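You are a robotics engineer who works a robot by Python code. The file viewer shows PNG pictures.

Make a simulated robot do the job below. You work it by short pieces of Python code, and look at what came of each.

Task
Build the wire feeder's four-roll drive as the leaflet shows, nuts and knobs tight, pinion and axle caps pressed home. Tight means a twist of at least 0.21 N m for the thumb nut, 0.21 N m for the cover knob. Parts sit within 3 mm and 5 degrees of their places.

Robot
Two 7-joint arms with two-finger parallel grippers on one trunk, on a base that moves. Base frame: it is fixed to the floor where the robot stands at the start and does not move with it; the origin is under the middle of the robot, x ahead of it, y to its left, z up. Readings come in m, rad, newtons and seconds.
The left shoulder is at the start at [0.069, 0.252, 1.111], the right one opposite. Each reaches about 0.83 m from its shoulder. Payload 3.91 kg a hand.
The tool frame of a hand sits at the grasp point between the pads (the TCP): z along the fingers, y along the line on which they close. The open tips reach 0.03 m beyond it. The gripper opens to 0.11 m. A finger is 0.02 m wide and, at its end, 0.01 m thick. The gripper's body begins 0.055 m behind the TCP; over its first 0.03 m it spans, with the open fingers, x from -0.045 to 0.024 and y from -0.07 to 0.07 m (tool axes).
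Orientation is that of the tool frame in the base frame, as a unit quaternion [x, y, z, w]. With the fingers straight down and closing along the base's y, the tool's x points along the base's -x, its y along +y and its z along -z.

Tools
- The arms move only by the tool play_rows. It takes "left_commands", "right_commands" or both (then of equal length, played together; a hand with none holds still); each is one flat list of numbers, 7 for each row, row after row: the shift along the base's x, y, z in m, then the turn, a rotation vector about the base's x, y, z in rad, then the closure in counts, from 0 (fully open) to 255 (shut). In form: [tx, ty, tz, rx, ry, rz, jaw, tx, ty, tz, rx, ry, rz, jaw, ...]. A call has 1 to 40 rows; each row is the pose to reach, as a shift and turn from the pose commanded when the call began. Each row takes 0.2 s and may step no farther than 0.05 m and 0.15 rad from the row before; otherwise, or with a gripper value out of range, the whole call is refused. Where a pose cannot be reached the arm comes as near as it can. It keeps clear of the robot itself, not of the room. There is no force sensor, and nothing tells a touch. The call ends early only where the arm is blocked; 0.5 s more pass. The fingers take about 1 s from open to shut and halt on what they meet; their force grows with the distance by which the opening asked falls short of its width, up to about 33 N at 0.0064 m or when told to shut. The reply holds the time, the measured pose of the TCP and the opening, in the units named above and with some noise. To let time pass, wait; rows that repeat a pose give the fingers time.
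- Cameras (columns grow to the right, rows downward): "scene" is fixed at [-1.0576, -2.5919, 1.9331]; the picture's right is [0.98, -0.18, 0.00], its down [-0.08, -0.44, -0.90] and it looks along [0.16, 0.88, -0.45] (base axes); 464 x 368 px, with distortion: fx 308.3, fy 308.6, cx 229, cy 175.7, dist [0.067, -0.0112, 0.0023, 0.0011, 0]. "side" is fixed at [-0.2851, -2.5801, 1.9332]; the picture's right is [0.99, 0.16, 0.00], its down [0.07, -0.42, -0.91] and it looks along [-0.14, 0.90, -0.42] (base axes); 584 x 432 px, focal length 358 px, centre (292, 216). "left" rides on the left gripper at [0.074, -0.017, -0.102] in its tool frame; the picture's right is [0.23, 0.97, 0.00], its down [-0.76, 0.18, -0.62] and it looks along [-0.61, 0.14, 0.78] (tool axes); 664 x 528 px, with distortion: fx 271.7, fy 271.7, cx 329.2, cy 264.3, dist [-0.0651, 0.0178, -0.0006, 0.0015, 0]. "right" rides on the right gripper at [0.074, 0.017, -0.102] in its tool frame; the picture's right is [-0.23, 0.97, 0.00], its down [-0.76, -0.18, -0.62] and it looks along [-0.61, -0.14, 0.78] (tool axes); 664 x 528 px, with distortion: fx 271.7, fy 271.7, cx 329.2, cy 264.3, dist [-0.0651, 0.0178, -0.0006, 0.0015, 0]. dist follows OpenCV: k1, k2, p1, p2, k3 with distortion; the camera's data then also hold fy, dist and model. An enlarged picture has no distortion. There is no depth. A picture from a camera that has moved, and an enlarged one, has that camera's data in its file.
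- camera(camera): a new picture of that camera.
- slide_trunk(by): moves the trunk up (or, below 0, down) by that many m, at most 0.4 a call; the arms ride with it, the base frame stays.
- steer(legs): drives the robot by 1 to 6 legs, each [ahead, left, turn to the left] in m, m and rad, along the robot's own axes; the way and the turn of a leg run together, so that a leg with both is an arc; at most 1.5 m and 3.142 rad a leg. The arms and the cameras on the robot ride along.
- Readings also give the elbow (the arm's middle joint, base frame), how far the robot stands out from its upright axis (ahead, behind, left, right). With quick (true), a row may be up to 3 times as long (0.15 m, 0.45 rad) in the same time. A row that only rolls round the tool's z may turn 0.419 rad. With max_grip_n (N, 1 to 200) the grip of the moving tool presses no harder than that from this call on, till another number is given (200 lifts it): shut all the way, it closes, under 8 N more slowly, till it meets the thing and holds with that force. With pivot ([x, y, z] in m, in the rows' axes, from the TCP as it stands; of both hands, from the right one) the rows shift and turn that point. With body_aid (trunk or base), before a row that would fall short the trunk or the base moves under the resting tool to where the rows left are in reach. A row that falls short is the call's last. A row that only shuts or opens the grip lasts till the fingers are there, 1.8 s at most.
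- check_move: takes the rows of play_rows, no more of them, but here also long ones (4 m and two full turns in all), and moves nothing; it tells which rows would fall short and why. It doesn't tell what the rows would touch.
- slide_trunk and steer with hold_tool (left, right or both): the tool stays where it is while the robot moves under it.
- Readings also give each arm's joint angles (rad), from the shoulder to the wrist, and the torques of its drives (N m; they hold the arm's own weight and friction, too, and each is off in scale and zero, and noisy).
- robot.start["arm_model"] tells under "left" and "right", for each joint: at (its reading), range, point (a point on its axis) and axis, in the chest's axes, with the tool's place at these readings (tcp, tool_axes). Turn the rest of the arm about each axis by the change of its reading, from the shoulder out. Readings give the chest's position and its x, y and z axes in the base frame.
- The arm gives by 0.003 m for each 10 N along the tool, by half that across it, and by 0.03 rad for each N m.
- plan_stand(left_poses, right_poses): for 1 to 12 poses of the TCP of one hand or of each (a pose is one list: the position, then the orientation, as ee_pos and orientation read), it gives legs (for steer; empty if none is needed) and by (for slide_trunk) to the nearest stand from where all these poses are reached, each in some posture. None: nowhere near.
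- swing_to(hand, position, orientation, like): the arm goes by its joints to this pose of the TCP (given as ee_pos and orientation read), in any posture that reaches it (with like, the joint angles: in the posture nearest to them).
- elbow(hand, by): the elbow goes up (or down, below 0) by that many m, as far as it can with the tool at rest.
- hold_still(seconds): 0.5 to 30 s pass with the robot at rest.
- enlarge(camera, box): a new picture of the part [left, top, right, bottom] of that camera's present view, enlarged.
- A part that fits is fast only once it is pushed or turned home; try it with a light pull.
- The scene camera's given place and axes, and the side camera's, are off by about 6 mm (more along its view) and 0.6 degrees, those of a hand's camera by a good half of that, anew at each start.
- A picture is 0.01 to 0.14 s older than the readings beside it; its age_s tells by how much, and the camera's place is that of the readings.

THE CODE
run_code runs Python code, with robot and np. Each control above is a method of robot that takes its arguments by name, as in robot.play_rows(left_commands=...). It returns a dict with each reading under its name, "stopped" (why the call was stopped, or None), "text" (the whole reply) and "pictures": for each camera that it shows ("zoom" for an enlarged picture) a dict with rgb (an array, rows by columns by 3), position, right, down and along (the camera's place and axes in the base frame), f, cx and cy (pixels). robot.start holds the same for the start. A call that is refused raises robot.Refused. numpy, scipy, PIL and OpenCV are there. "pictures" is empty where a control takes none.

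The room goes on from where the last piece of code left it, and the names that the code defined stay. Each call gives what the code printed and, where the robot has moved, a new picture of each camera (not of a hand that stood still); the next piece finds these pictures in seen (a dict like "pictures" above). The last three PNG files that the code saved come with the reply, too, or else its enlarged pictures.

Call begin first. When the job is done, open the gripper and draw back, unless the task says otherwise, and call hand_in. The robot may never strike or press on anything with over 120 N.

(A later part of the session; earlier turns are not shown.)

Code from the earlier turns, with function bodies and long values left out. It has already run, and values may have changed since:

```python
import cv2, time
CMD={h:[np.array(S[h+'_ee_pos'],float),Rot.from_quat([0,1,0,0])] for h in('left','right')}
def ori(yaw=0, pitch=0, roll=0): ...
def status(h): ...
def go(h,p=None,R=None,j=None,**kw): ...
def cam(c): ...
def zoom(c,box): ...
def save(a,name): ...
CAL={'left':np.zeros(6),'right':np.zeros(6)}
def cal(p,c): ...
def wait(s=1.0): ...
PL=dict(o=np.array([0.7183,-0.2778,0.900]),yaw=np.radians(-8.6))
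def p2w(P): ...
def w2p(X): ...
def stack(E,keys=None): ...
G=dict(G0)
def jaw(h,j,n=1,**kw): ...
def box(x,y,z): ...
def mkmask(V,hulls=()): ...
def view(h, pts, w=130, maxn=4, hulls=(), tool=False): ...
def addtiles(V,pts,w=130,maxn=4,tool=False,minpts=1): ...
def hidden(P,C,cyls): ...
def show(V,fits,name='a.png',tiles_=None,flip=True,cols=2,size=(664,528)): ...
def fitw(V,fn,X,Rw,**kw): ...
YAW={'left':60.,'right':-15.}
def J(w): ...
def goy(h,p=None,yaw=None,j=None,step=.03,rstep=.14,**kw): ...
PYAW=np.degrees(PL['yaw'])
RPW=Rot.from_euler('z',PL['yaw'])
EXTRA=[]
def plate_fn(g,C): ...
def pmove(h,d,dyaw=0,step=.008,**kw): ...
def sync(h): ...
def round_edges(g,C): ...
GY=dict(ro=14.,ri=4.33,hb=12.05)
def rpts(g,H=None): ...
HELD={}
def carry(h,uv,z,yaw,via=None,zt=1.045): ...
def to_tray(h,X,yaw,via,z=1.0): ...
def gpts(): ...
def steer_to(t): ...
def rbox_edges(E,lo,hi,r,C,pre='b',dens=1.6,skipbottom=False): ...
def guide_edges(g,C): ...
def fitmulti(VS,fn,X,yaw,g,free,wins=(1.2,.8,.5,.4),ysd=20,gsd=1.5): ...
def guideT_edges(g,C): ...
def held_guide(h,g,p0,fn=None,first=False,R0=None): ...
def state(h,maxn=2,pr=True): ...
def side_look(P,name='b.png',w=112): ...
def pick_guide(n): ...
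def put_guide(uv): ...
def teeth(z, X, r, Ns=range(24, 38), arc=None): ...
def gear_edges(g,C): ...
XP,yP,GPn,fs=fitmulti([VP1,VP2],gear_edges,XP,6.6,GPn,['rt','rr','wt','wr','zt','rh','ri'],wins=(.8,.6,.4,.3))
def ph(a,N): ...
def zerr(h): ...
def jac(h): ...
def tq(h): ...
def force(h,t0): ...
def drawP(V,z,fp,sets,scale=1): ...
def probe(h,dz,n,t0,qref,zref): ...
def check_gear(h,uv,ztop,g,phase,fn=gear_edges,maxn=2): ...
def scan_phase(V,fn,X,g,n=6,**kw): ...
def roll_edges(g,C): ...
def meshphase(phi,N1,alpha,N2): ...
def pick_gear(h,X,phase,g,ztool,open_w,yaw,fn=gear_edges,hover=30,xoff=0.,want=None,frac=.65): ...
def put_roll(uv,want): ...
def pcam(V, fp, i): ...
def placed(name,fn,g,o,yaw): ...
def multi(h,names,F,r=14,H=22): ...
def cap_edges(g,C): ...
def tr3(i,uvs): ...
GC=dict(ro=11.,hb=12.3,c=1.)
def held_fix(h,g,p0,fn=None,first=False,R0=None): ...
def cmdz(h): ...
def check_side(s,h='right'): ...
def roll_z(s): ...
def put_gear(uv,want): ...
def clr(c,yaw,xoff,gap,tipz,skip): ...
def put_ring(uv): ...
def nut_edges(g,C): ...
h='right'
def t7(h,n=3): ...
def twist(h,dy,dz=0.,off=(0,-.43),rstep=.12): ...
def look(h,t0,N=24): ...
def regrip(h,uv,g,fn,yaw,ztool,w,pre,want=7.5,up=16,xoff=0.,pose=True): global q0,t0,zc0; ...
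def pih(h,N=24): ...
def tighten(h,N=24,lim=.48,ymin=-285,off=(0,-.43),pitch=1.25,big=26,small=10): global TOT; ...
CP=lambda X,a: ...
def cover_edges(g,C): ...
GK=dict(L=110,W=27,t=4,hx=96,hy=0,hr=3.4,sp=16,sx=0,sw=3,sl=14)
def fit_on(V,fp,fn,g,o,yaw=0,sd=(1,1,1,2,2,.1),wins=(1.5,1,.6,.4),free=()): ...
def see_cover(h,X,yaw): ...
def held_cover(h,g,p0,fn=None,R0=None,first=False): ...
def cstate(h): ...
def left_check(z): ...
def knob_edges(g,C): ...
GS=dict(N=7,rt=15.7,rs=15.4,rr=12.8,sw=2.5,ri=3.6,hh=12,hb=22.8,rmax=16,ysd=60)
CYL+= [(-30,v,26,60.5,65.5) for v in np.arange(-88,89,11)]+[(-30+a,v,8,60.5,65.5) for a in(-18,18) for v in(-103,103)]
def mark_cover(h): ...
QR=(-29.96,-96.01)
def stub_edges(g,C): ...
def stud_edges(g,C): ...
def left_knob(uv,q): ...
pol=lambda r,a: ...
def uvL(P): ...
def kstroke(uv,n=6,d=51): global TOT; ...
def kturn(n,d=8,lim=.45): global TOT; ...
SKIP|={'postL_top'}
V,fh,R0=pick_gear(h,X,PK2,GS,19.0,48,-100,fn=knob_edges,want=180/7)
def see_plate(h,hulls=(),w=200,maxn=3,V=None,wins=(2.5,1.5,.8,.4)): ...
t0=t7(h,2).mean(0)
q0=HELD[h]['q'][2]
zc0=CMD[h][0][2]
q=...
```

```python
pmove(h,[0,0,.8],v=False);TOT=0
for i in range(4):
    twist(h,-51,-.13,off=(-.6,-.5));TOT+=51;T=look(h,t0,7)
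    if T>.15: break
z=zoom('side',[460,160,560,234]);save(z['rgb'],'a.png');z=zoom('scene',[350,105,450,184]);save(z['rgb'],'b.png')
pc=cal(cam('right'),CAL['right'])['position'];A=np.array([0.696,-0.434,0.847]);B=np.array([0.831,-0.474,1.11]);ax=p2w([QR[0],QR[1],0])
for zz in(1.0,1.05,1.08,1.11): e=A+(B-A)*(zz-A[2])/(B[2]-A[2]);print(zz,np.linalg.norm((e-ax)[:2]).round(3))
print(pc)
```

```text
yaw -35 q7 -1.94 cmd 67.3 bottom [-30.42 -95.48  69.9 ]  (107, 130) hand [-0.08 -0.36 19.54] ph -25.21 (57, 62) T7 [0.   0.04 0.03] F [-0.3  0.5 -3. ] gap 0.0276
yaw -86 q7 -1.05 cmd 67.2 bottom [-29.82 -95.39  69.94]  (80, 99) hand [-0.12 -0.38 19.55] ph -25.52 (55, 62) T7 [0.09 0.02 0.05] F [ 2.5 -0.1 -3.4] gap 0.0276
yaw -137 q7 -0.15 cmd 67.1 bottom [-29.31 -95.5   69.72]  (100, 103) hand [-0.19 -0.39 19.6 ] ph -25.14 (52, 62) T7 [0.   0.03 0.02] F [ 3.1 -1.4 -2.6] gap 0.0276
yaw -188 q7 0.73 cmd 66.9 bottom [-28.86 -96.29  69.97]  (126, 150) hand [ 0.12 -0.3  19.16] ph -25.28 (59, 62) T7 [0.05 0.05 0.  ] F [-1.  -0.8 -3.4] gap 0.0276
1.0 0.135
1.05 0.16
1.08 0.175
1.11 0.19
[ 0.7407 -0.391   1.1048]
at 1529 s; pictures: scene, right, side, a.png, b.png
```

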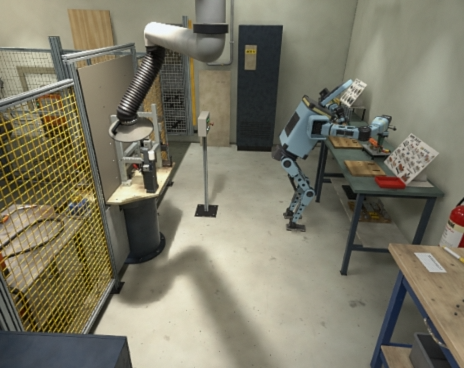

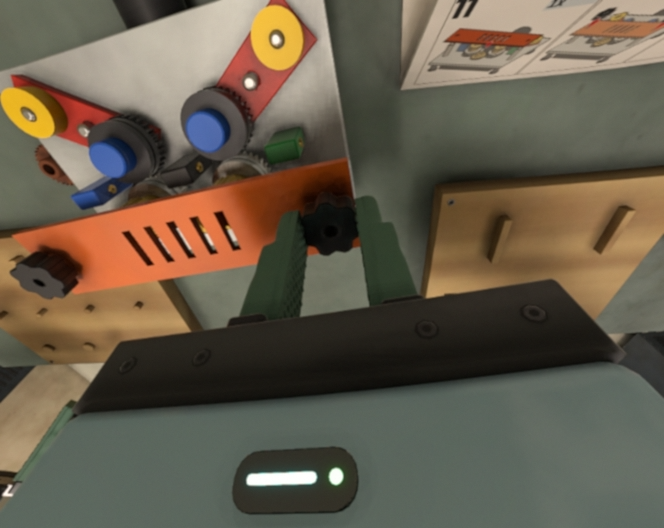

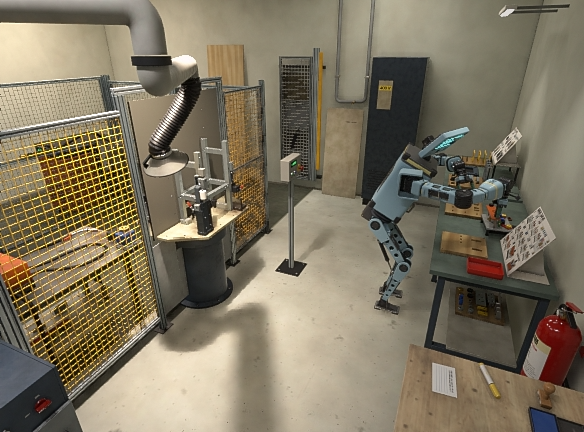

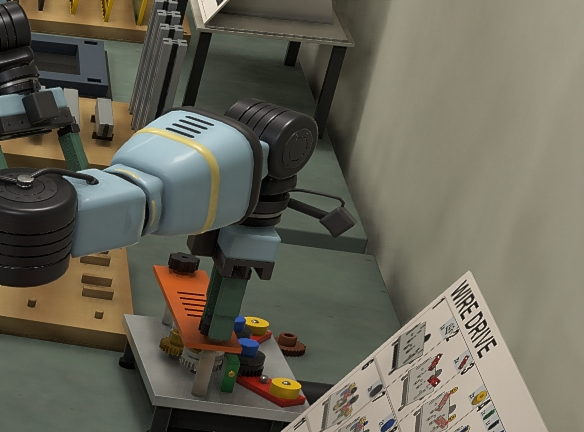

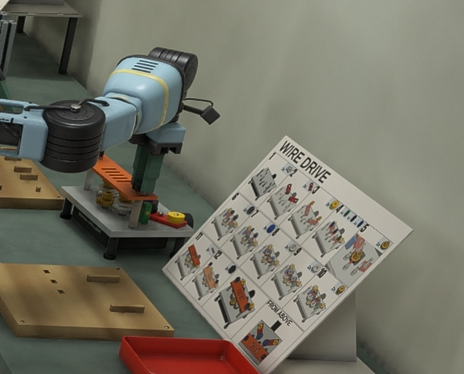

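```python
for i in range(2):
    twist(h,-51,-.13,off=(-.6,-.5));TOT+=51;T=look(h,t0,7)
KY=16
kstroke(QR) and kstroke(QR)
print(TOT,YAW);show(HELD[h]['V'],[HELD[h]['f'],HELD[h]['fp']],tiles_=[0]);VL=side_look(box([-48,-12],[-112,-80],[62,100]))
```

```text
yaw -239 q7 1.62 cmd 66.8 bottom [-29.46 -97.24  69.59]  (93, 121) hand [ 0.14 -0.32 19.11] ph -25.22 (61, 62) T7 [0.02 0.02 0.06] F [-0.8 -1.3 -3.4] gap 0.0276
yaw -290 q7 2.51 cmd 66.7 bottom [-30.43 -93.76  69.62]  (70, 88) hand [ 0.02 -0.36 19.45] ph -25.13 (55, 62) T7 [0.04 0.05 0.02] F [-1.1 -1.5 -3.4] gap 0.0276
 seen [-1.11 -0.46 36.09] (69, 72) phase -6.42 expected -6.56 turn 0.7
 regripped [ 0.62 -0.36 17.96] bottom [-30.55 -95.84  68.87] gap 0.0277 F [ 0.1 -1.3  0.3]
357 yaw -31.7 q7 -1.99 cmd 68.2 bottom [-30.42 -95.6   69.07]  (110, 128) hand [ 0.51 -0.37 18.04] ph -25.57 (54, 62) T7 [ 0.05  0.01 -0.02] F [-0.5 -0.1 -2.2] gap 0.0277
408 yaw -82.7 q7 -1.11 cmd 68.1 bottom [-29.92 -95.36  69.08]  (78, 98) hand [ 0.64 -0.37 17.85] ph -25.67 (55, 63) T7 [0.03 0.03 0.01] F [ 2.9 -2.7 -0.6] gap 0.0277
459 yaw -133.7 q7 -0.21 cmd 67.9 bottom [-29.24 -95.34  69.09]  (95, 97) hand [ 0.66 -0.37 17.78] ph -25.71 (58, 62) T7 [0.02 0.02 0.01] F [ 2.  -2.5 -0.5] gap 0.0277
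510 yaw -184.7 q7 0.68 cmd 67.8 bottom [-28.9  -96.25  69.11]  (117, 143) hand [ 0.76 -0.33 17.62] ph 25.66 (59, 62) T7 [0.06 0.   0.03] F [ 2.7 -3.  -1.5] gap 0.0277
561 yaw -235.7 q7 1.57 cmd 67.7 bottom [-29.48 -96.48  68.83]  (95, 119) hand [ 0.8  -0.33 17.52] ph 25.7 (60, 61) T7 [ 0.07 -0.02 -0.01] F [-0.8 -2.4 -0.5] gap 0.0277
612 yaw -286.7 q7 2.46 cmd 67.5 bottom [-30.37 -93.73  68.78]  (66, 83) hand [ 0.66 -0.36 17.87] ph 25.67 (56, 62) T7 [-0.1  -0.03  0.  ] F [-0.5 -2.9  0.3] gap 0.0277
 seen [-0.52  0.23 34.61] (65, 71) phase -4.12 expected -3.88 turn -0.2
 regripped [ 0.57 -0.39 17.68] bottom [-30.44 -95.9   67.93] gap 0.0274 F [-0.  -0.5  0.1]
663 yaw -29.5 q7 -2.03 cmd 67.3 bottom [-30.54 -95.56  68.31]  (120, 132) hand [ 0.53 -0.38 17.67] ph 25.37 (53, 61) T7 [ 0.06 -0.15 -0.04] F [-0.3 -0.1 -0.1] gap 0.0274
714 yaw -80.5 q7 -1.15 cmd 67.1 bottom [-30.   -95.52  67.93]  (76, 97) hand [ 0.37 -0.42 17.84] ph 24.85 (57, 61) T7 [0.   0.03 0.03] F [ 3.6  0.1 -0.4] gap 0.0274
765 yaw -131.5 q7 -0.26 cmd 67.0 bottom [-29.24 -95.24  68.2 ]  (99, 102) hand [ 0.58 -0.37 17.54] ph 25.29 (56, 61) T7 [-0.01 -0.02  0.06] F [ 3.3 -0.2 -0. ] gap 0.0274
816 yaw -182.5 q7 0.64 cmd 66.9 bottom [-28.8  -96.14  68.37]  (129, 142) hand [ 0.72 -0.31 17.24] ph 24.88 (58, 62) T7 [ 0.06 -0.02  0.05] F [ 3.3  0.4 -0.4] gap 0.0274
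867 yaw -233.5 q7 1.52 cmd 66.7 bottom [-29.47 -96.41  67.87]  (96, 129) hand [ 0.75 -0.32 17.18] ph 24.95 (60, 61) T7 [ 0.03 -0.12 -0.01] F [-0.6 -0.6  0.2] gap 0.0274
918 yaw -284.5 q7 2.42 cmd 66.6 bottom [-30.34 -93.77  67.98]  (64, 80) hand [ 0.64 -0.34 17.47] ph 24.95 (52, 62) T7 [ 0.02 -0.14 -0.06] F [-0.9  0.2 -0.2] gap 0.0274
918 {'left': -55, 'right': np.float64(-284.53127847896843)}
at 1601 s; pictures: scene, right, side, a.png, b.png
```

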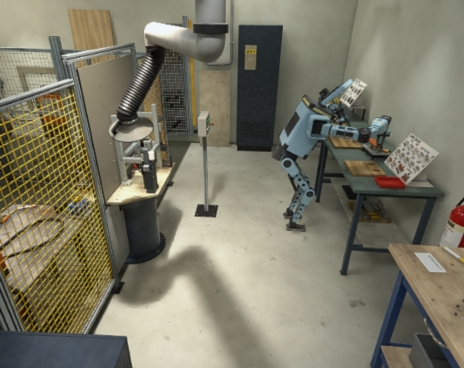

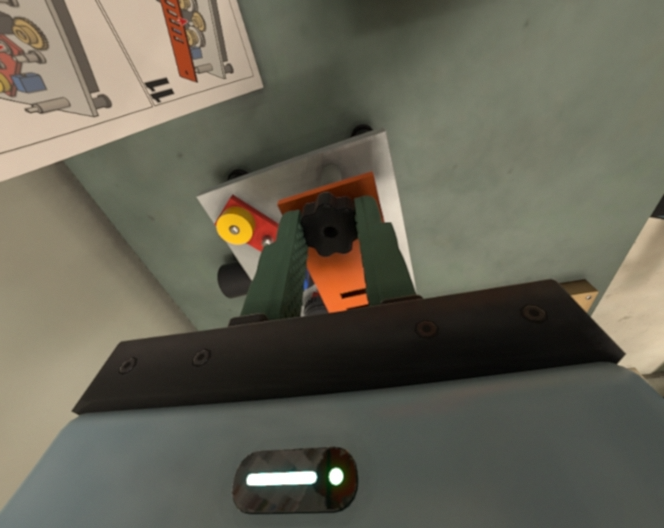

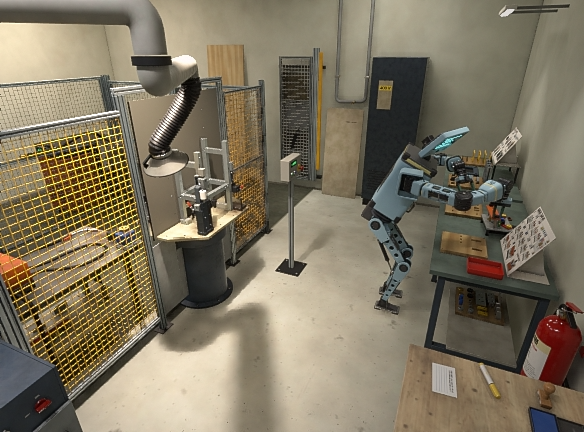

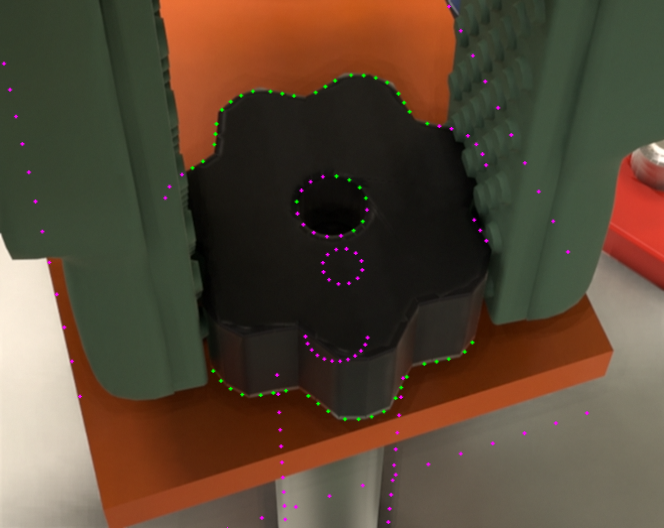

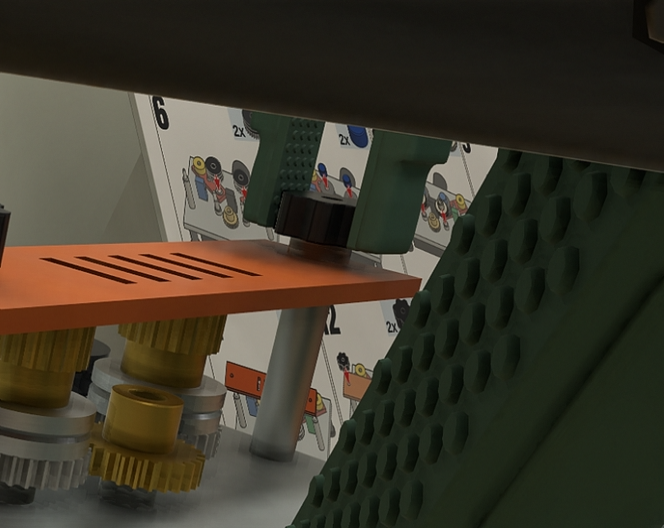

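```python
regrip(h,QR,GS,knob_edges,YAW[h]+360/7*5,18.2,42,0,want=180/7,xoff=.7)
p00=pih(h,7);r=tighten(h,7,lim=.45,ymin=-300,off=(HELD[h]['f']['p'][0]-.7,-.5),pitch=1.0);print(r)
if r=='slip':
    TOT-=ph(pih(h,7)-p00,7);kturn(5)
show(HELD[h]['V'],[HELD[h]['f']],tiles_=[0]);VL=side_look(box([-48,-12],[-112,-80],[62,100]))
```

```text
seen [-0.89 -0.6  34.85] (69, 72) phase -2.15 expected -2.44 turn -0.5
 regripped [ 0.71 -0.43 17.05] bottom [-30.43 -95.72  67.39] gap 0.0276 F [-0.3 -0.7 -0.4]
944 yaw -53.8 q7 -1.61 cmd 66.8 bottom [-30.25 -95.36  67.59]  (87, 106) hand [ 0.86 -0.4  16.82] ph 25.45 (52, 60) T7 [ 0.02 -0.02 -0.03] F [-0.3  0.4 -1.8] gap 0.0276
970 yaw -79.8 q7 -1.15 cmd 66.7 bottom [-30.   -95.44  67.31]  (77, 92) hand [ 0.78 -0.38 16.87] ph 25.11 (54, 62) T7 [0.03 0.03 0.  ] F [ 3.2 -0.5  0.2] gap 0.0276
996 yaw -105.8 q7 -0.7 cmd 66.7 bottom [-29.6  -95.17  67.64]  (79, 86) hand [ 0.97 -0.35 16.58] ph 25.17 (53, 60) T7 [0.06 0.01 0.03] F [ 2.7 -2.7 -1.9] gap 0.0276
1022 yaw -131.8 q7 -0.25 cmd 66.6 bottom [-29.19 -95.28  67.55]  (96, 99) hand [ 0.93 -0.36 16.63] ph 25.43 (58, 59) T7 [0.05 0.03 0.05] F [ 1.9 -2.  -2. ] gap 0.0276
1048 yaw -157.8 q7 0.2 cmd 66.5 bottom [-28.89 -95.69  67.78]  (113, 120) hand [ 1.03 -0.33 16.46] ph 25.5 (56, 62) T7 [0.12 0.07 0.03] F [ 2.8 -2.  -1.8] gap 0.0276
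1058 yaw -167.8 q7 0.38 cmd 66.5 bottom [-28.85 -95.91  67.67]  (120, 127) hand [ 1.02 -0.35 16.49] ph 25.5 (56, 62) T7 [0.12 0.07 0.08] F [ 3.1 -2.9 -1.9] gap 0.0276
1068 yaw -177.8 q7 0.55 cmd 66.5 bottom [-28.78 -96.12  67.75]  (114, 134) hand [ 1.03 -0.34 16.44] ph 25.5 (58, 62) T7 [0.24 0.16 0.09] F [ 3.  -2.7 -1.5] gap 0.0276
1078 yaw -187.8 q7 0.73 cmd 66.4 bottom [-28.86 -96.28  67.61]  (132, 154) hand [ 1.05 -0.34 16.41] ph 25.65 (58, 61) T7 [0.2  0.15 0.11] F [ 2.5 -2.3 -0.3] gap 0.0276
1088 yaw -197.8 q7 0.9 cmd 66.4 bottom [-28.9  -96.46  67.75]  (152, 167) hand [ 1.03 -0.34 16.44] ph 25.68 (58, 60) T7 [0.27 0.16 0.13] F [ 2.5 -2.2 -0.8] gap 0.0276
1098 yaw -207.8 q7 1.08 cmd 66.4 bottom [-29.25 -95.09  66.27]  (123, 145) hand [ 1.02 -0.34 16.42] ph -25.45 (56, 60) T7 [0.29 0.22 0.14] F [ 2.  -4.3 -0.9] gap 0.0276
1108 yaw -217.8 q7 1.25 cmd 66.4 bottom [-29.19 -96.86  67.5 ]  (122, 155) hand [ 1.01 -0.34 16.4 ] ph -25.03 (58, 61) T7 [0.34 0.27 0.15] F [ 2.3 -3.4 -0.6] gap 0.0276
1118 yaw -227.8 q7 1.43 cmd 66.3 bottom [-29.31 -97.03  67.36]  (97, 130) hand [ 0.78 -0.34 16.38] ph -23.71 (59, 62) T7 [0.38 0.24 0.16] F [ 1.9 -3.4 -2.1] gap 0.0276
1128 yaw -237.8 q7 1.6 cmd 66.3 bottom [-29.51 -96.42  67.37]  (90, 116) hand [ 0.3  -0.32 16.22] ph -17.65 (56, 58) T7 [0.26 0.22 0.14] F [-0.8 -2.4 -0.6] gap 0.0275
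slip
slip
yaw -245.8 q7 1.74 cmd 66.3 bottom [-29.64 -96.51  67.41]  (78, 103) hand [-0.39 -0.31 16.18] ph -13.07 (54, 55) T7 [0.38 0.25 0.2 ] F [-0.1 -2.9 -0.3] gap 0.0272
   slip 4.6 total 1123
yaw -253.8 q7 1.87 cmd 66.3 bottom [-29.65 -97.22  67.52]  (74, 103) hand [-0.29 -0.31 16.22] ph -12.23 (53, 56) T7 [0.39 0.28 0.15] F [-3.1 -3.   0.3] gap 0.0272
   slip 0.8 total 1130
yaw -261.8 q7 2.01 cmd 66.2 bottom [-29.92 -96.96  67.33]  (78, 109) hand [-0.29 -0.32 16.32] ph -11.88 (53, 55) T7 [0.41 0.3  0.21] F [-3.1 -2.8  0.5] gap 0.0272
   slip 0.4 total 1138
yaw -269.8 q7 2.15 cmd 66.2 bottom [-30.19 -93.62  68.02]  (59, 78) hand [-0.35 -0.37 16.41] ph -11.24 (51, 59) T7 [0.47 0.27 0.27] F [-3.5 -2.9 -0.2] gap 0.0271
   slip 0.6 total 1145
at 1650 s; pictures: scene, right, side, a.png, b.png
```

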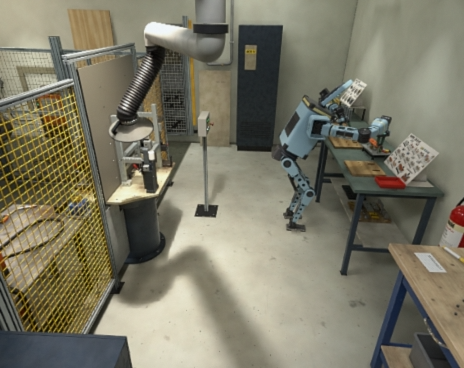

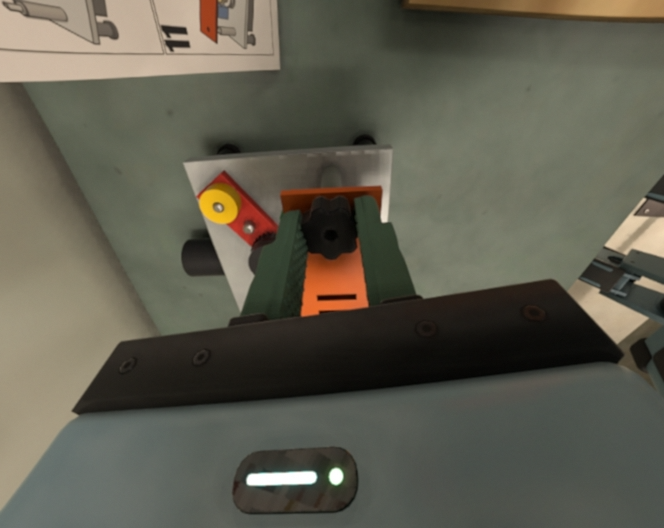

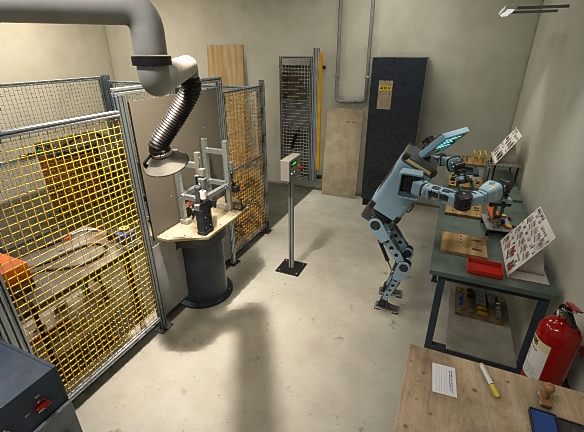

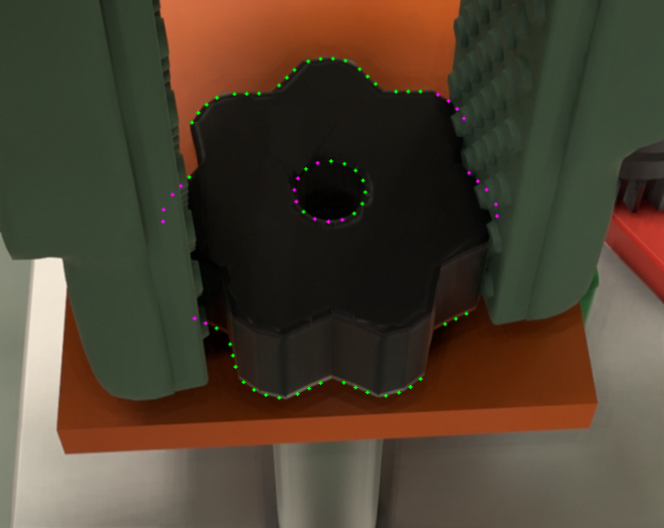

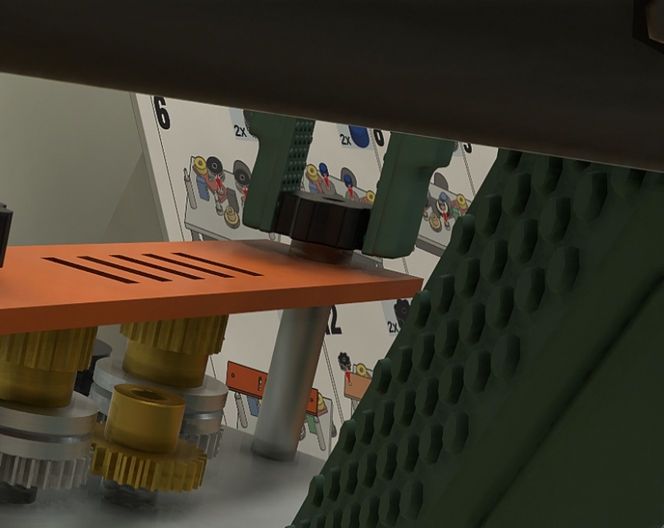

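```python
pmove(h,[0,0,.5],v=False);jaw(h,J(44),2,v=False);wait(.5);pmove(h,[0,0,45],step=.008,v=False)
goy(h,p2w([-10,0,150]),PYAW-180,0,v=False);goy(h,p2w([0,0,135]),None,v=False);wait(.8);sync(h);print(status(h))
SKIP|={'postR_top'};CYL.append((-30,-96,15.5,66.2,85))
V=view(h,np.zeros((0,3)),tool=True,maxn=0)
for s in(1,-1):
    addtiles(V,p2w(rpts(dict(ro=20),14)+[20.3,34*s,43]),130,1);addtiles(V,p2w(rpts(dict(ro=14),12)+[54.4,83.2*s,20]),130,1);addtiles(V,p2w(rpts(dict(ro=16),19)+[-30,96*s,85]),130,1)
EXTRA[:]=[];V,fp=see_plate(h,V=V,maxn=4);print('plate',fp['n'],fp['x'].round(1))
fits=[fp];print('cover');fits.append(fit_on(V,fp,cover_edges,GK,[-30,-.2,66],90,sd=(1,1,1,3,3,5)))
for s in(1,-1):
    print('cap, bush',s);fits.append(fit_on(V,fp,cap_edges,GC,[20.3,34*s,42.7]));fits.append(fit_on(V,fp,round_edges,GY,[54.4,83.2*s,19.4]))
VA=view(h,p2w(box([-60,75],[-112,112],[0,85])),w=460,maxn=1);show(VA,[],'a.png',size=(1328,1056))
VL=side_look(box([-60,70],[-112,112],[10,85]),w=150)
```

```text
right p=[ 0.7168 -0.2767  1.0361] err_mm=[-0.9  0.5  2.5] rerr=[0. 0. 0.] gap=0.1095 q=[ 2.09  0.28 -1.38  1.13 -1.61  1.78  0.78]
plate (95, 98) [ 1.1  0.5 -0.6  0.1  0.4  0.7]
cover
[-30.82  -0.13  66.61] 89.69 (82, 84) {}
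cap, bush 1
[20.76 33.81 44.42] 0.0 (63, 64) {}
[54.32 84.04 19.52] -0.0 (97, 99) {}
cap, bush -1
[ 21.34 -33.3   44.15] -0.0 (60, 64) {}
[ 53.82 -83.72  20.2 ] 0.0 (93, 99) {}
at 1658 s; pictures: scene, right, side, a.png, b.png
```

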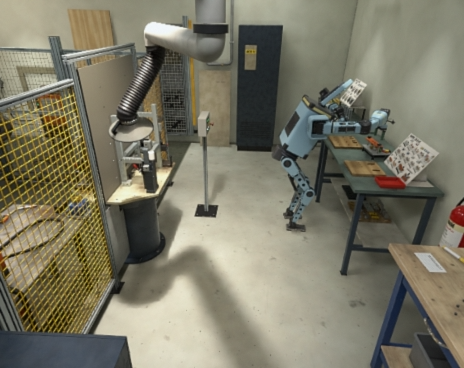

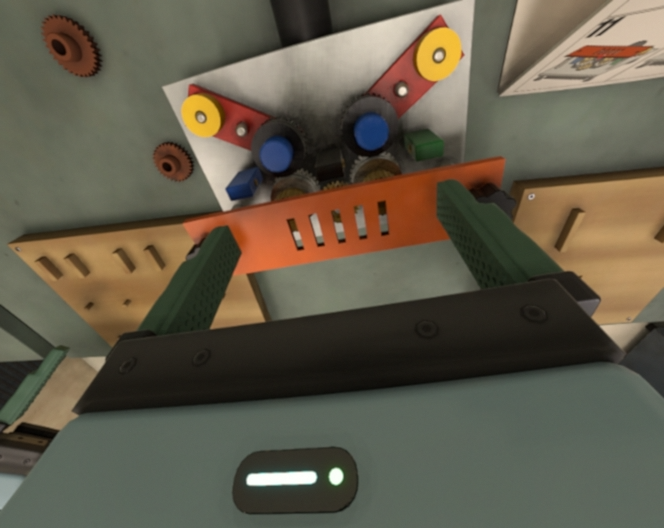

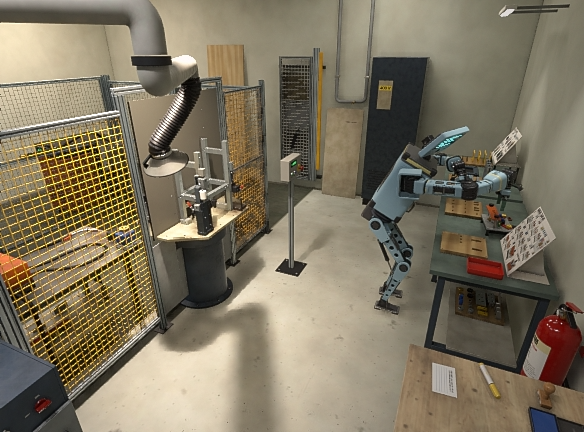

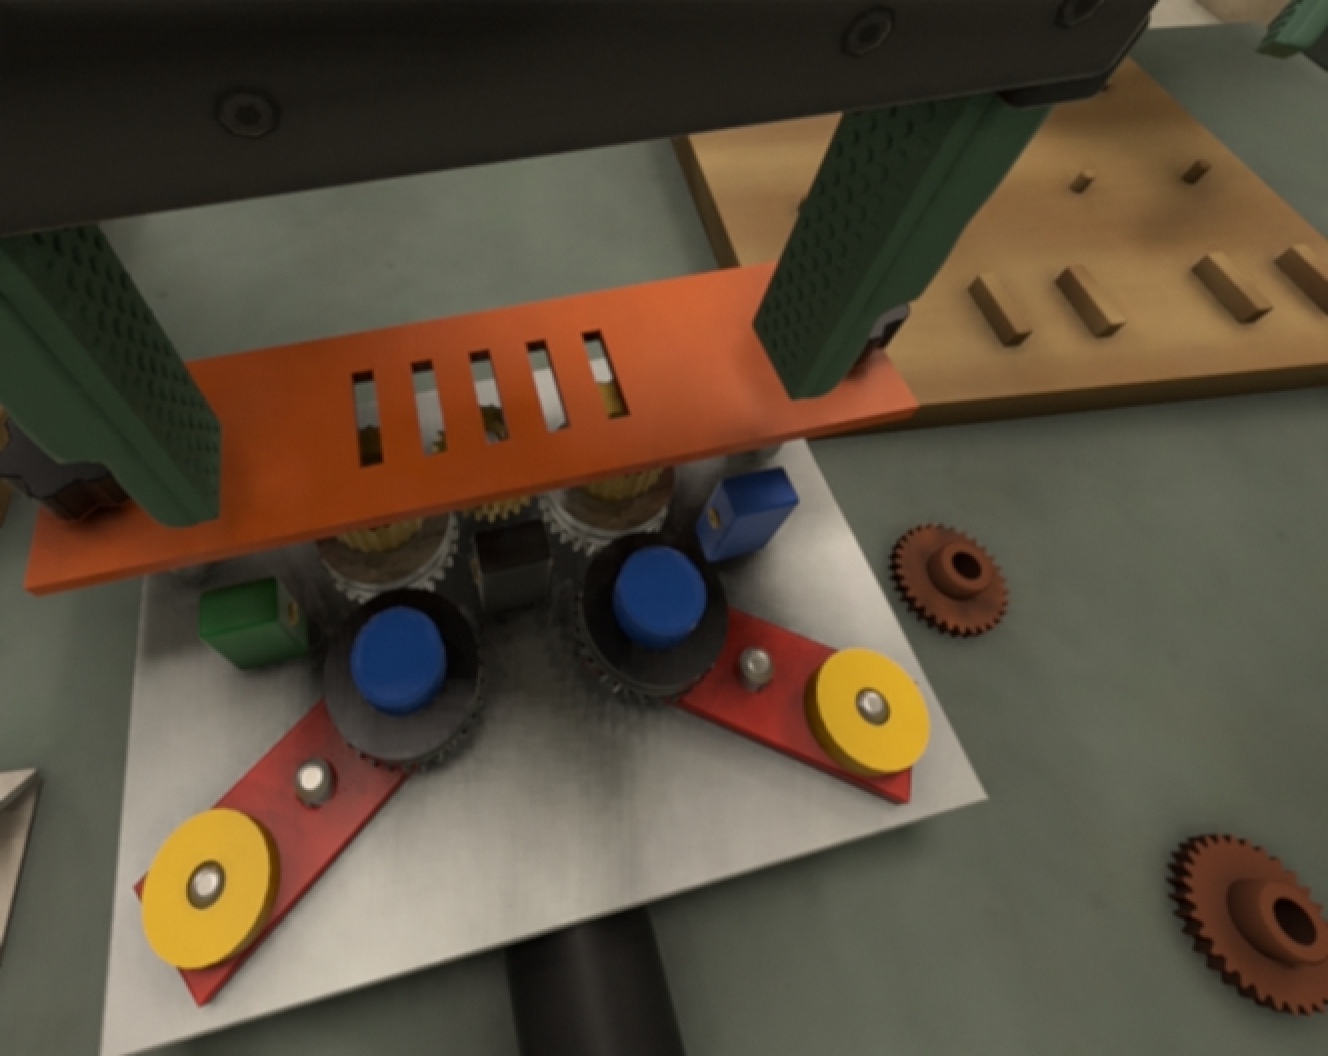

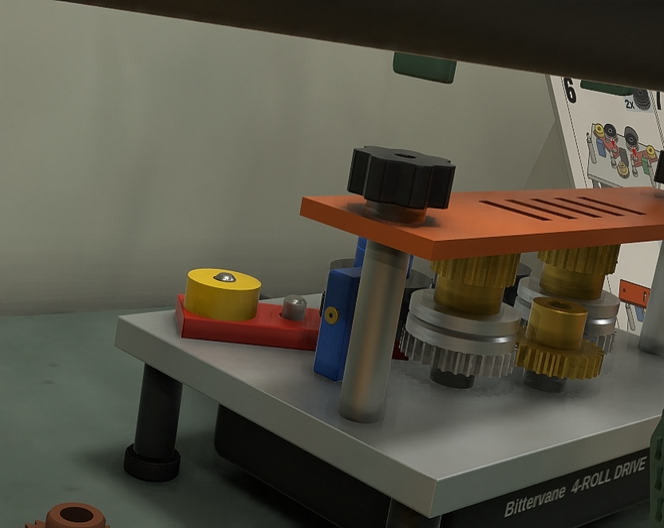

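```python
def rays(V,fp):
    o={}
    for s in(1,-1):
        o['cap%d'%s]=(fp['C'],fit_on(V,fp,cap_edges,GC,[20.3,34*s,43])['q']);o['bush%d'%s]=(fp['C'],fit_on(V,fp,round_edges,GY,[54.4,83.2*s,19.4])['q'])
    return o
RS=[rays(V,fp)]
for uv,yw in(((45,-45),-200),((60,0),-8.6),((-5,0),-8.6)):
    goy(h,p2w([uv[0],uv[1],150]),PYAW+8.64+yw,v=False);wait(.8);sync(h)
    V=view(h,np.zeros((0,3)),tool=True,maxn=0)
    for s in(1,-1):
        addtiles(V,p2w(rpts(dict(ro=20),14)+[20.3,34*s,43]),130,1);addtiles(V,p2w(rpts(dict(ro=14),12)+[54.4,83.2*s,20]),130,1)
    V,fp=see_plate(h,V=V,maxn=5);print('plate',fp['n'],fp['x'].round(1));RS.append(rays(V,fp))
for k in RS[0]:
    A=np.zeros((3,3));b=np.zeros(3)
    for r in RS:
        C,q=r[k];d=(q-C)/np.linalg.norm(q-C);M=np.eye(3)-np.outer(d,d);A+=M;b+=M@C
    print(k,np.linalg.solve(A,b).round(2))
VA=view(h,p2w(box([-60,75],[-112,112],[0,85])),w=460,maxn=1);show(VA,[],'a.png',size=(1328,1056))
```

```text
[20.79 33.79 44.54] 0.0 (64, 64) {}
[54.32 84.04 19.52] -0.0 (97, 99) {}
[ 21.36 -33.3   44.21] -0.0 (61, 64) {}
[ 53.82 -83.72  20.2 ] 0.0 (93, 99) {}
plate (80, 91) [-0.3  1.1 -0.   0.1 -0.1 -0.5]
[21.06 33.37 43.25] -0.0 (56, 63) {}
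[54.32 84.05 18.96] -0.0 (92, 99) {}
[ 21.93 -33.95  43.53] 0.0 (61, 64) {}
[ 54.01 -83.57  20.02] 0.0 (75, 98) {}
plate (62, 79) [ 1.1 -0.2 -0.5 -0.1 -0.1 -0.2]
[20.17 34.26 43.32] 0.0 (56, 56) {}
[54.44 83.87 19.84] -0.0 (98, 100) {}
[ 20.85 -32.92  44.1 ] 0.0 (64, 64) {}
[ 54.2  -83.6   19.69] 0.0 (88, 100) {}
plate (88, 100) [ 0.7  1.4  1.1 -0.  -0.4  1.5]
[20.02 33.78 43.63] 0.0 (47, 52) {}
[55.03 83.42 19.41] -0.0 (58, 60) {}
[ 20.79 -33.32  43.61] 0.0 (45, 57) {}
[ 54.83 -83.93  19.07] 0.0 (81, 100) {}
cap1 [20.45 34.13 42.31]
bush1 [54.47 83.51 20.14]
cap-1 [ 21.2  -33.52  42.33]
bush-1 [ 54.01 -83.48  20.34]
at 1668 s; pictures: scene, right, side, a.png
```

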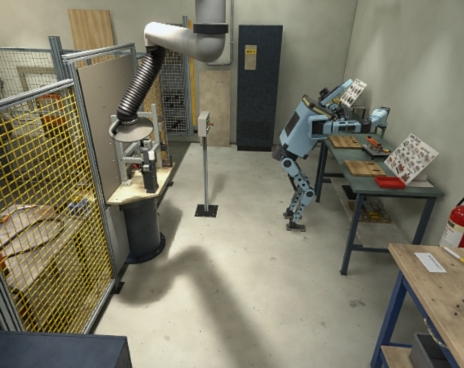

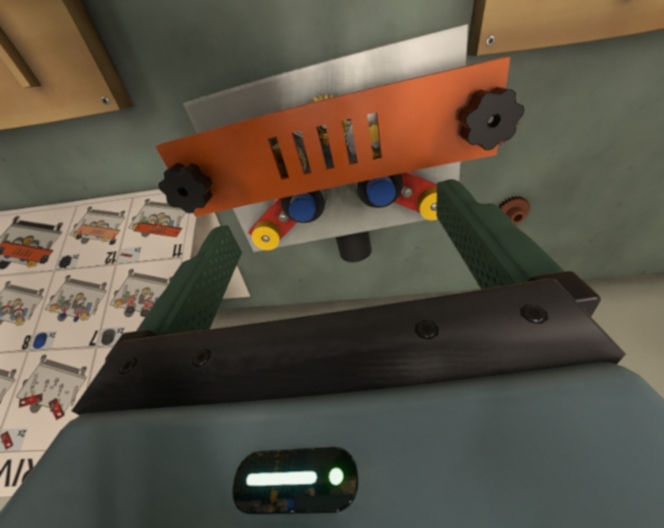

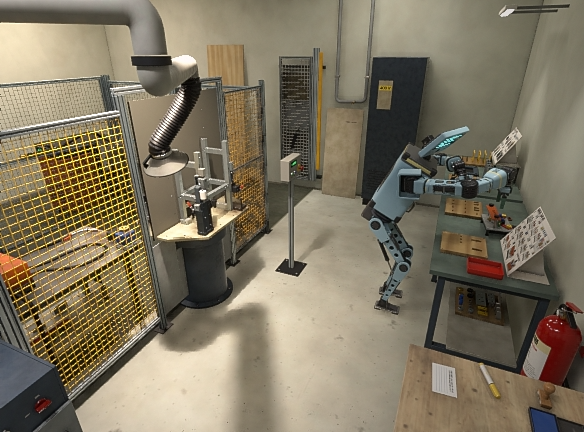

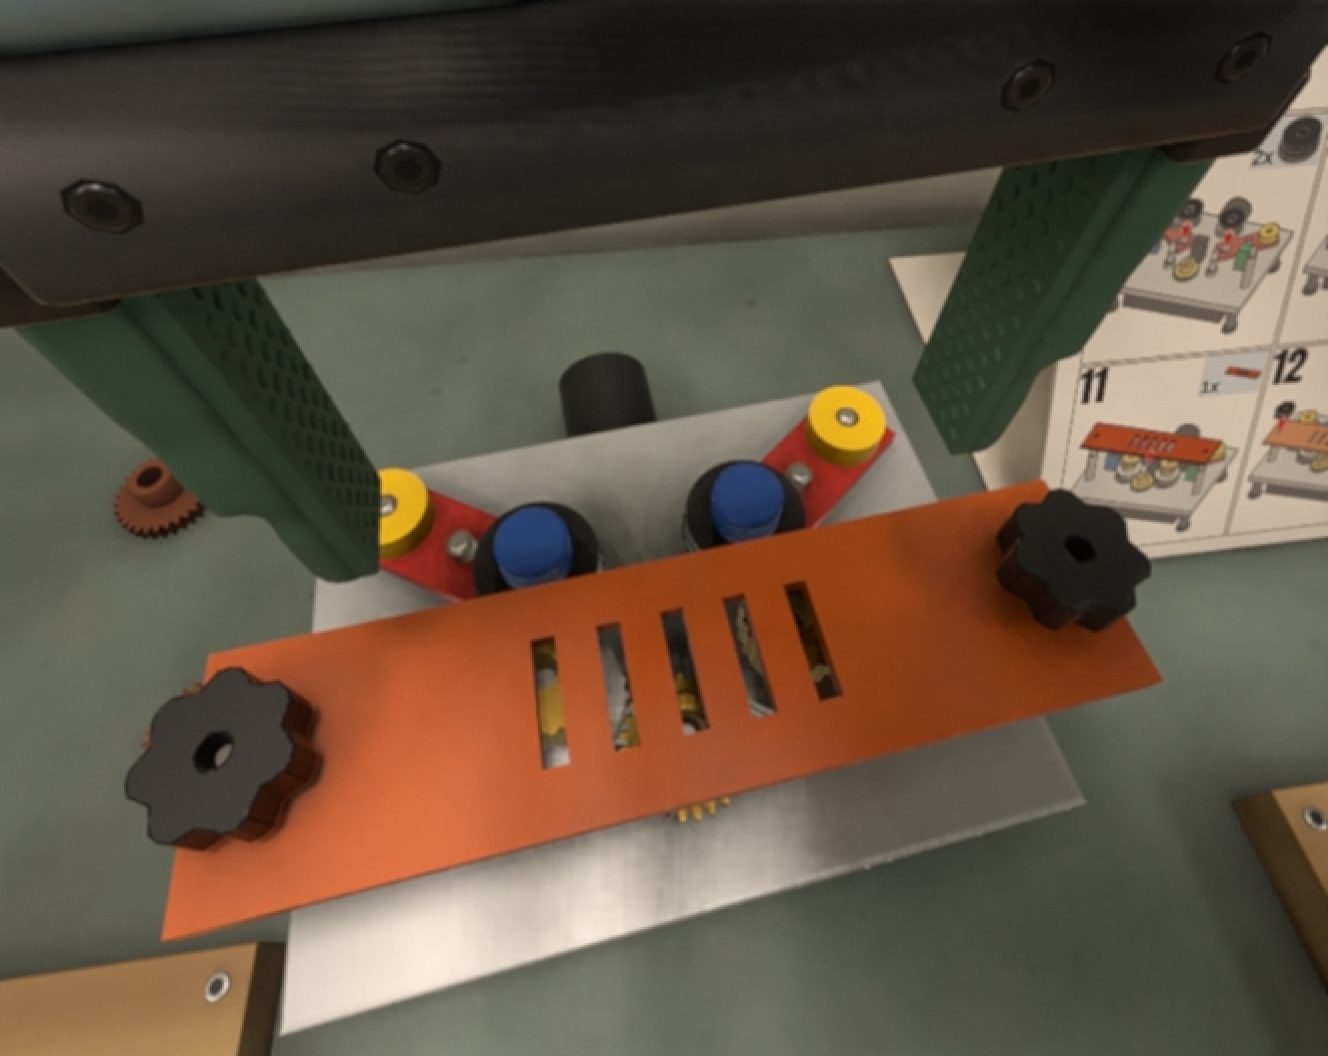

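```python
goy(h,[0.66,-0.30,1.06],-12,v=False);goy(h,[0.54,-0.45,1.06],-15,v=False);wait(.8);sync(h)
V=view('left',p2w(box([-58,-2],[-112,112],[0,85])),w=130,maxn=1);addtiles(V,p2w(box([-58,-2],[-60,60],[0,60])),112,1);addtiles(V,p2w(box([-58,0],[-112,-80],[0,85])),112,1)
EXTRA[:]=[];fpl=fitw(V,plate_fn,PL['o'],RPW,g=G,sd=(1.5,1.5,1.5,2,2,2),cyls=CYL,wins=(3,2,1,.6));print(fpl['n'])
fpn=fit_on(V,fpl,gear_edges,GPn,[-37,0,31.5],4.97,sd=(.3,.3,2,3,3,20),wins=(2,1.2,.7,.5))
show(V,[],'b.png',tiles_=[1,2])
z=zoom('scene',[380,130,444,181]);save(cv2.resize(z['rgb'],None,fx=2,fy=2,interpolation=cv2.INTER_CUBIC),'a.png')
```

```text
(85, 106)
[-36.97   0.05  31.41] 5.21 (73, 91) {}
at 1671 s; pictures: scene, right, side, b.png, a.png
```

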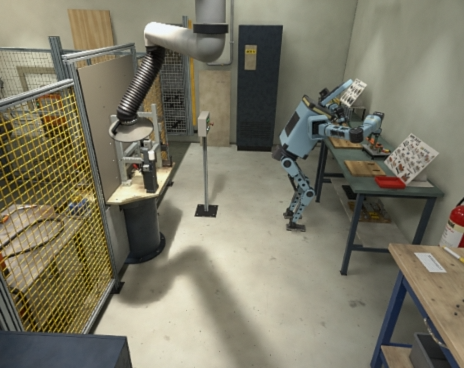

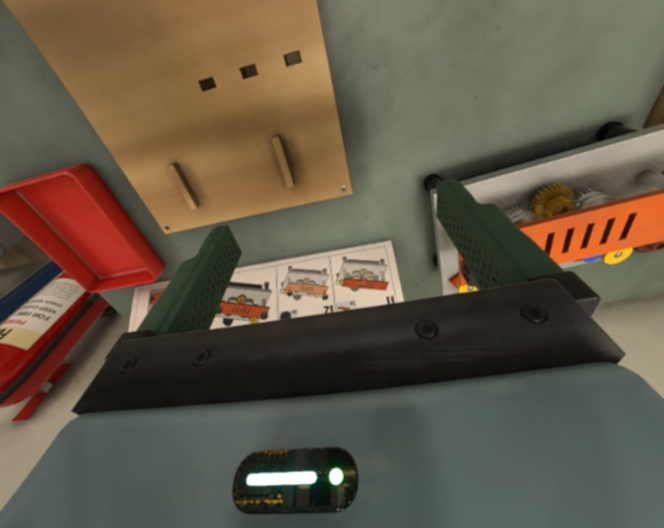

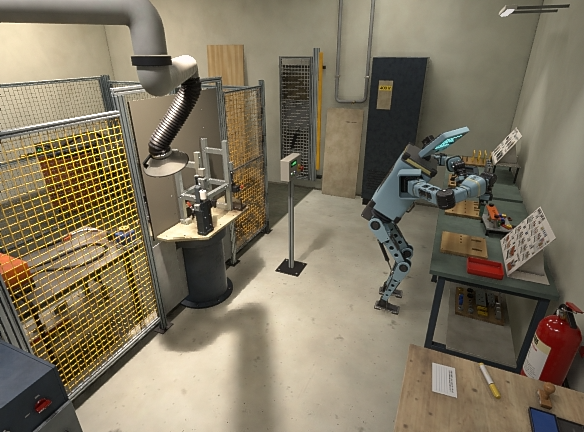

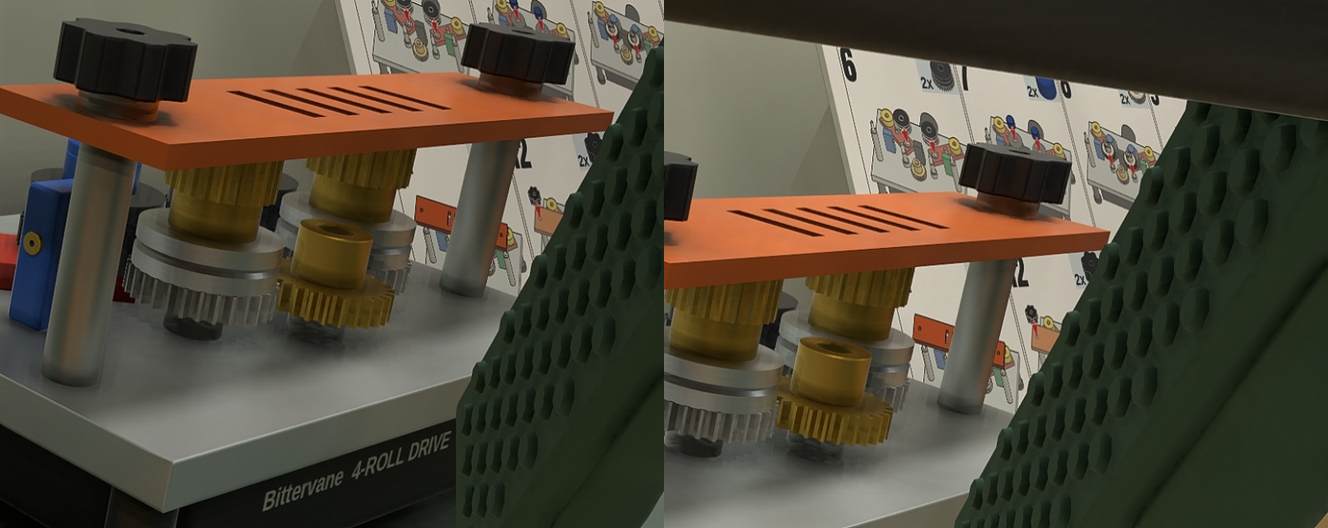

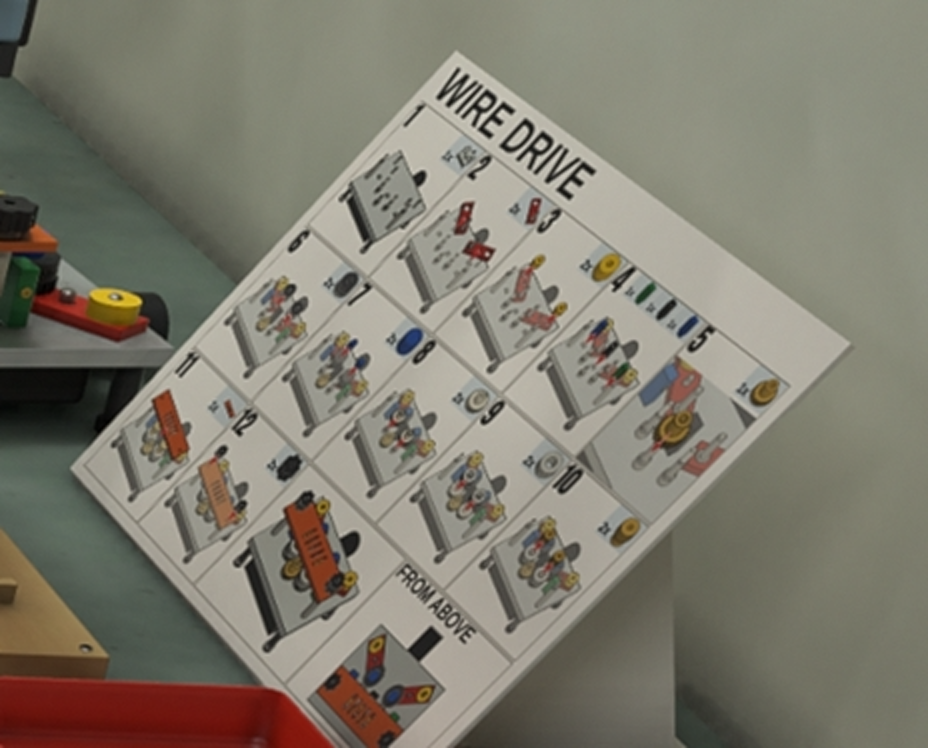

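```python
go('left',[0.59,0.14,1.05],ori(-30,0),v=False);YAW['left']=-30.
goy('left',[0.53,0.17,1.08],-30,0,v=False);goy('right',[0.47,-0.47,1.08],-15,0,v=False);wait(2)
print(status('left'));print(status('right'))
z=zoom('side',[440,170,560,290]); save(z['rgb'],'a.png')
```

```text
left p=[0.5316 0.1713 1.0793] err_mm=[ 1.6  1.3 -0.7] rerr=[-0.  -0.1 -0.3] gap=0.11 q=[ 2.11  1.19 -1.14  2.36 -1.19  1.9  -2.22]
right p=[ 0.4691 -0.4702  1.0823] err_mm=[-0.9 -0.2  2.3] rerr=[ 0.   0.1 -0.1] gap=0.1095 q=[ 2.18  1.21 -1.31  2.04 -1.33  1.9  -2.22]
at 1678 s; pictures: scene, right, left, side, a.png
```

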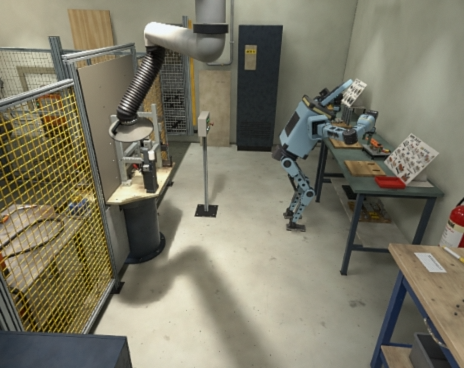

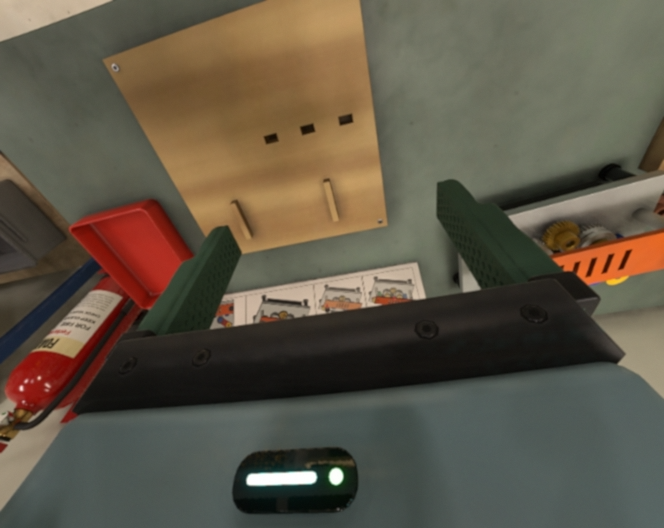

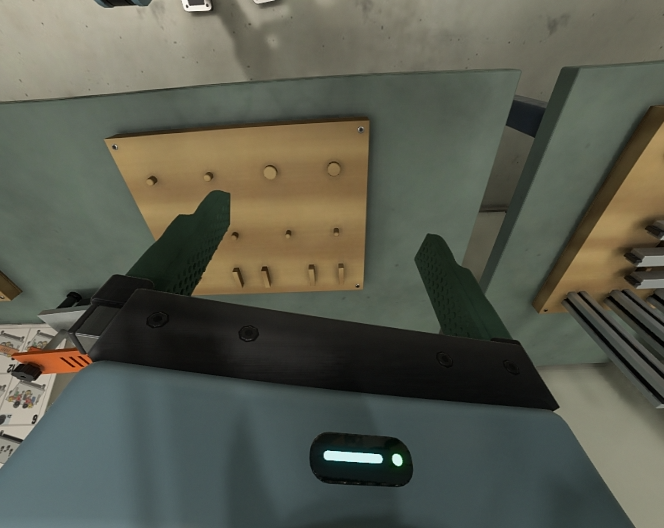

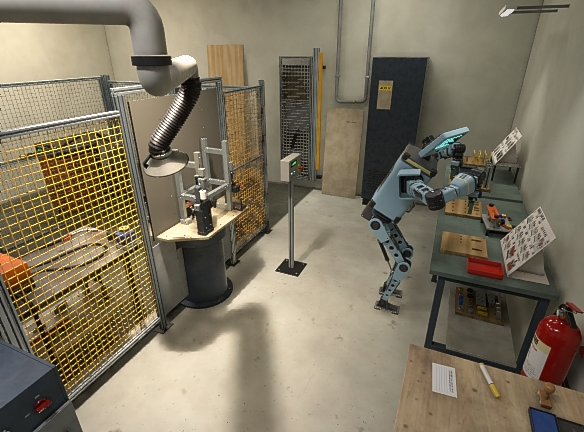

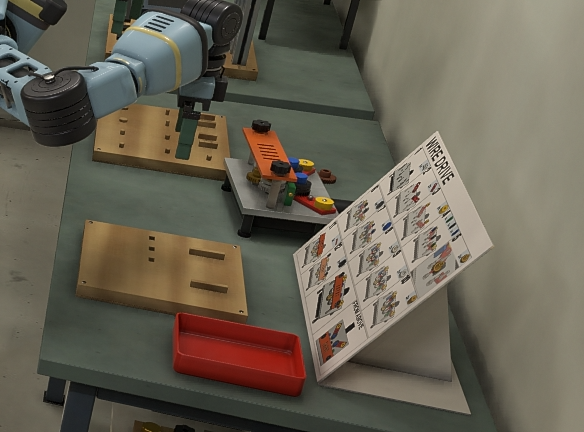

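Request:
hand_in()

```text
Handed in.
```

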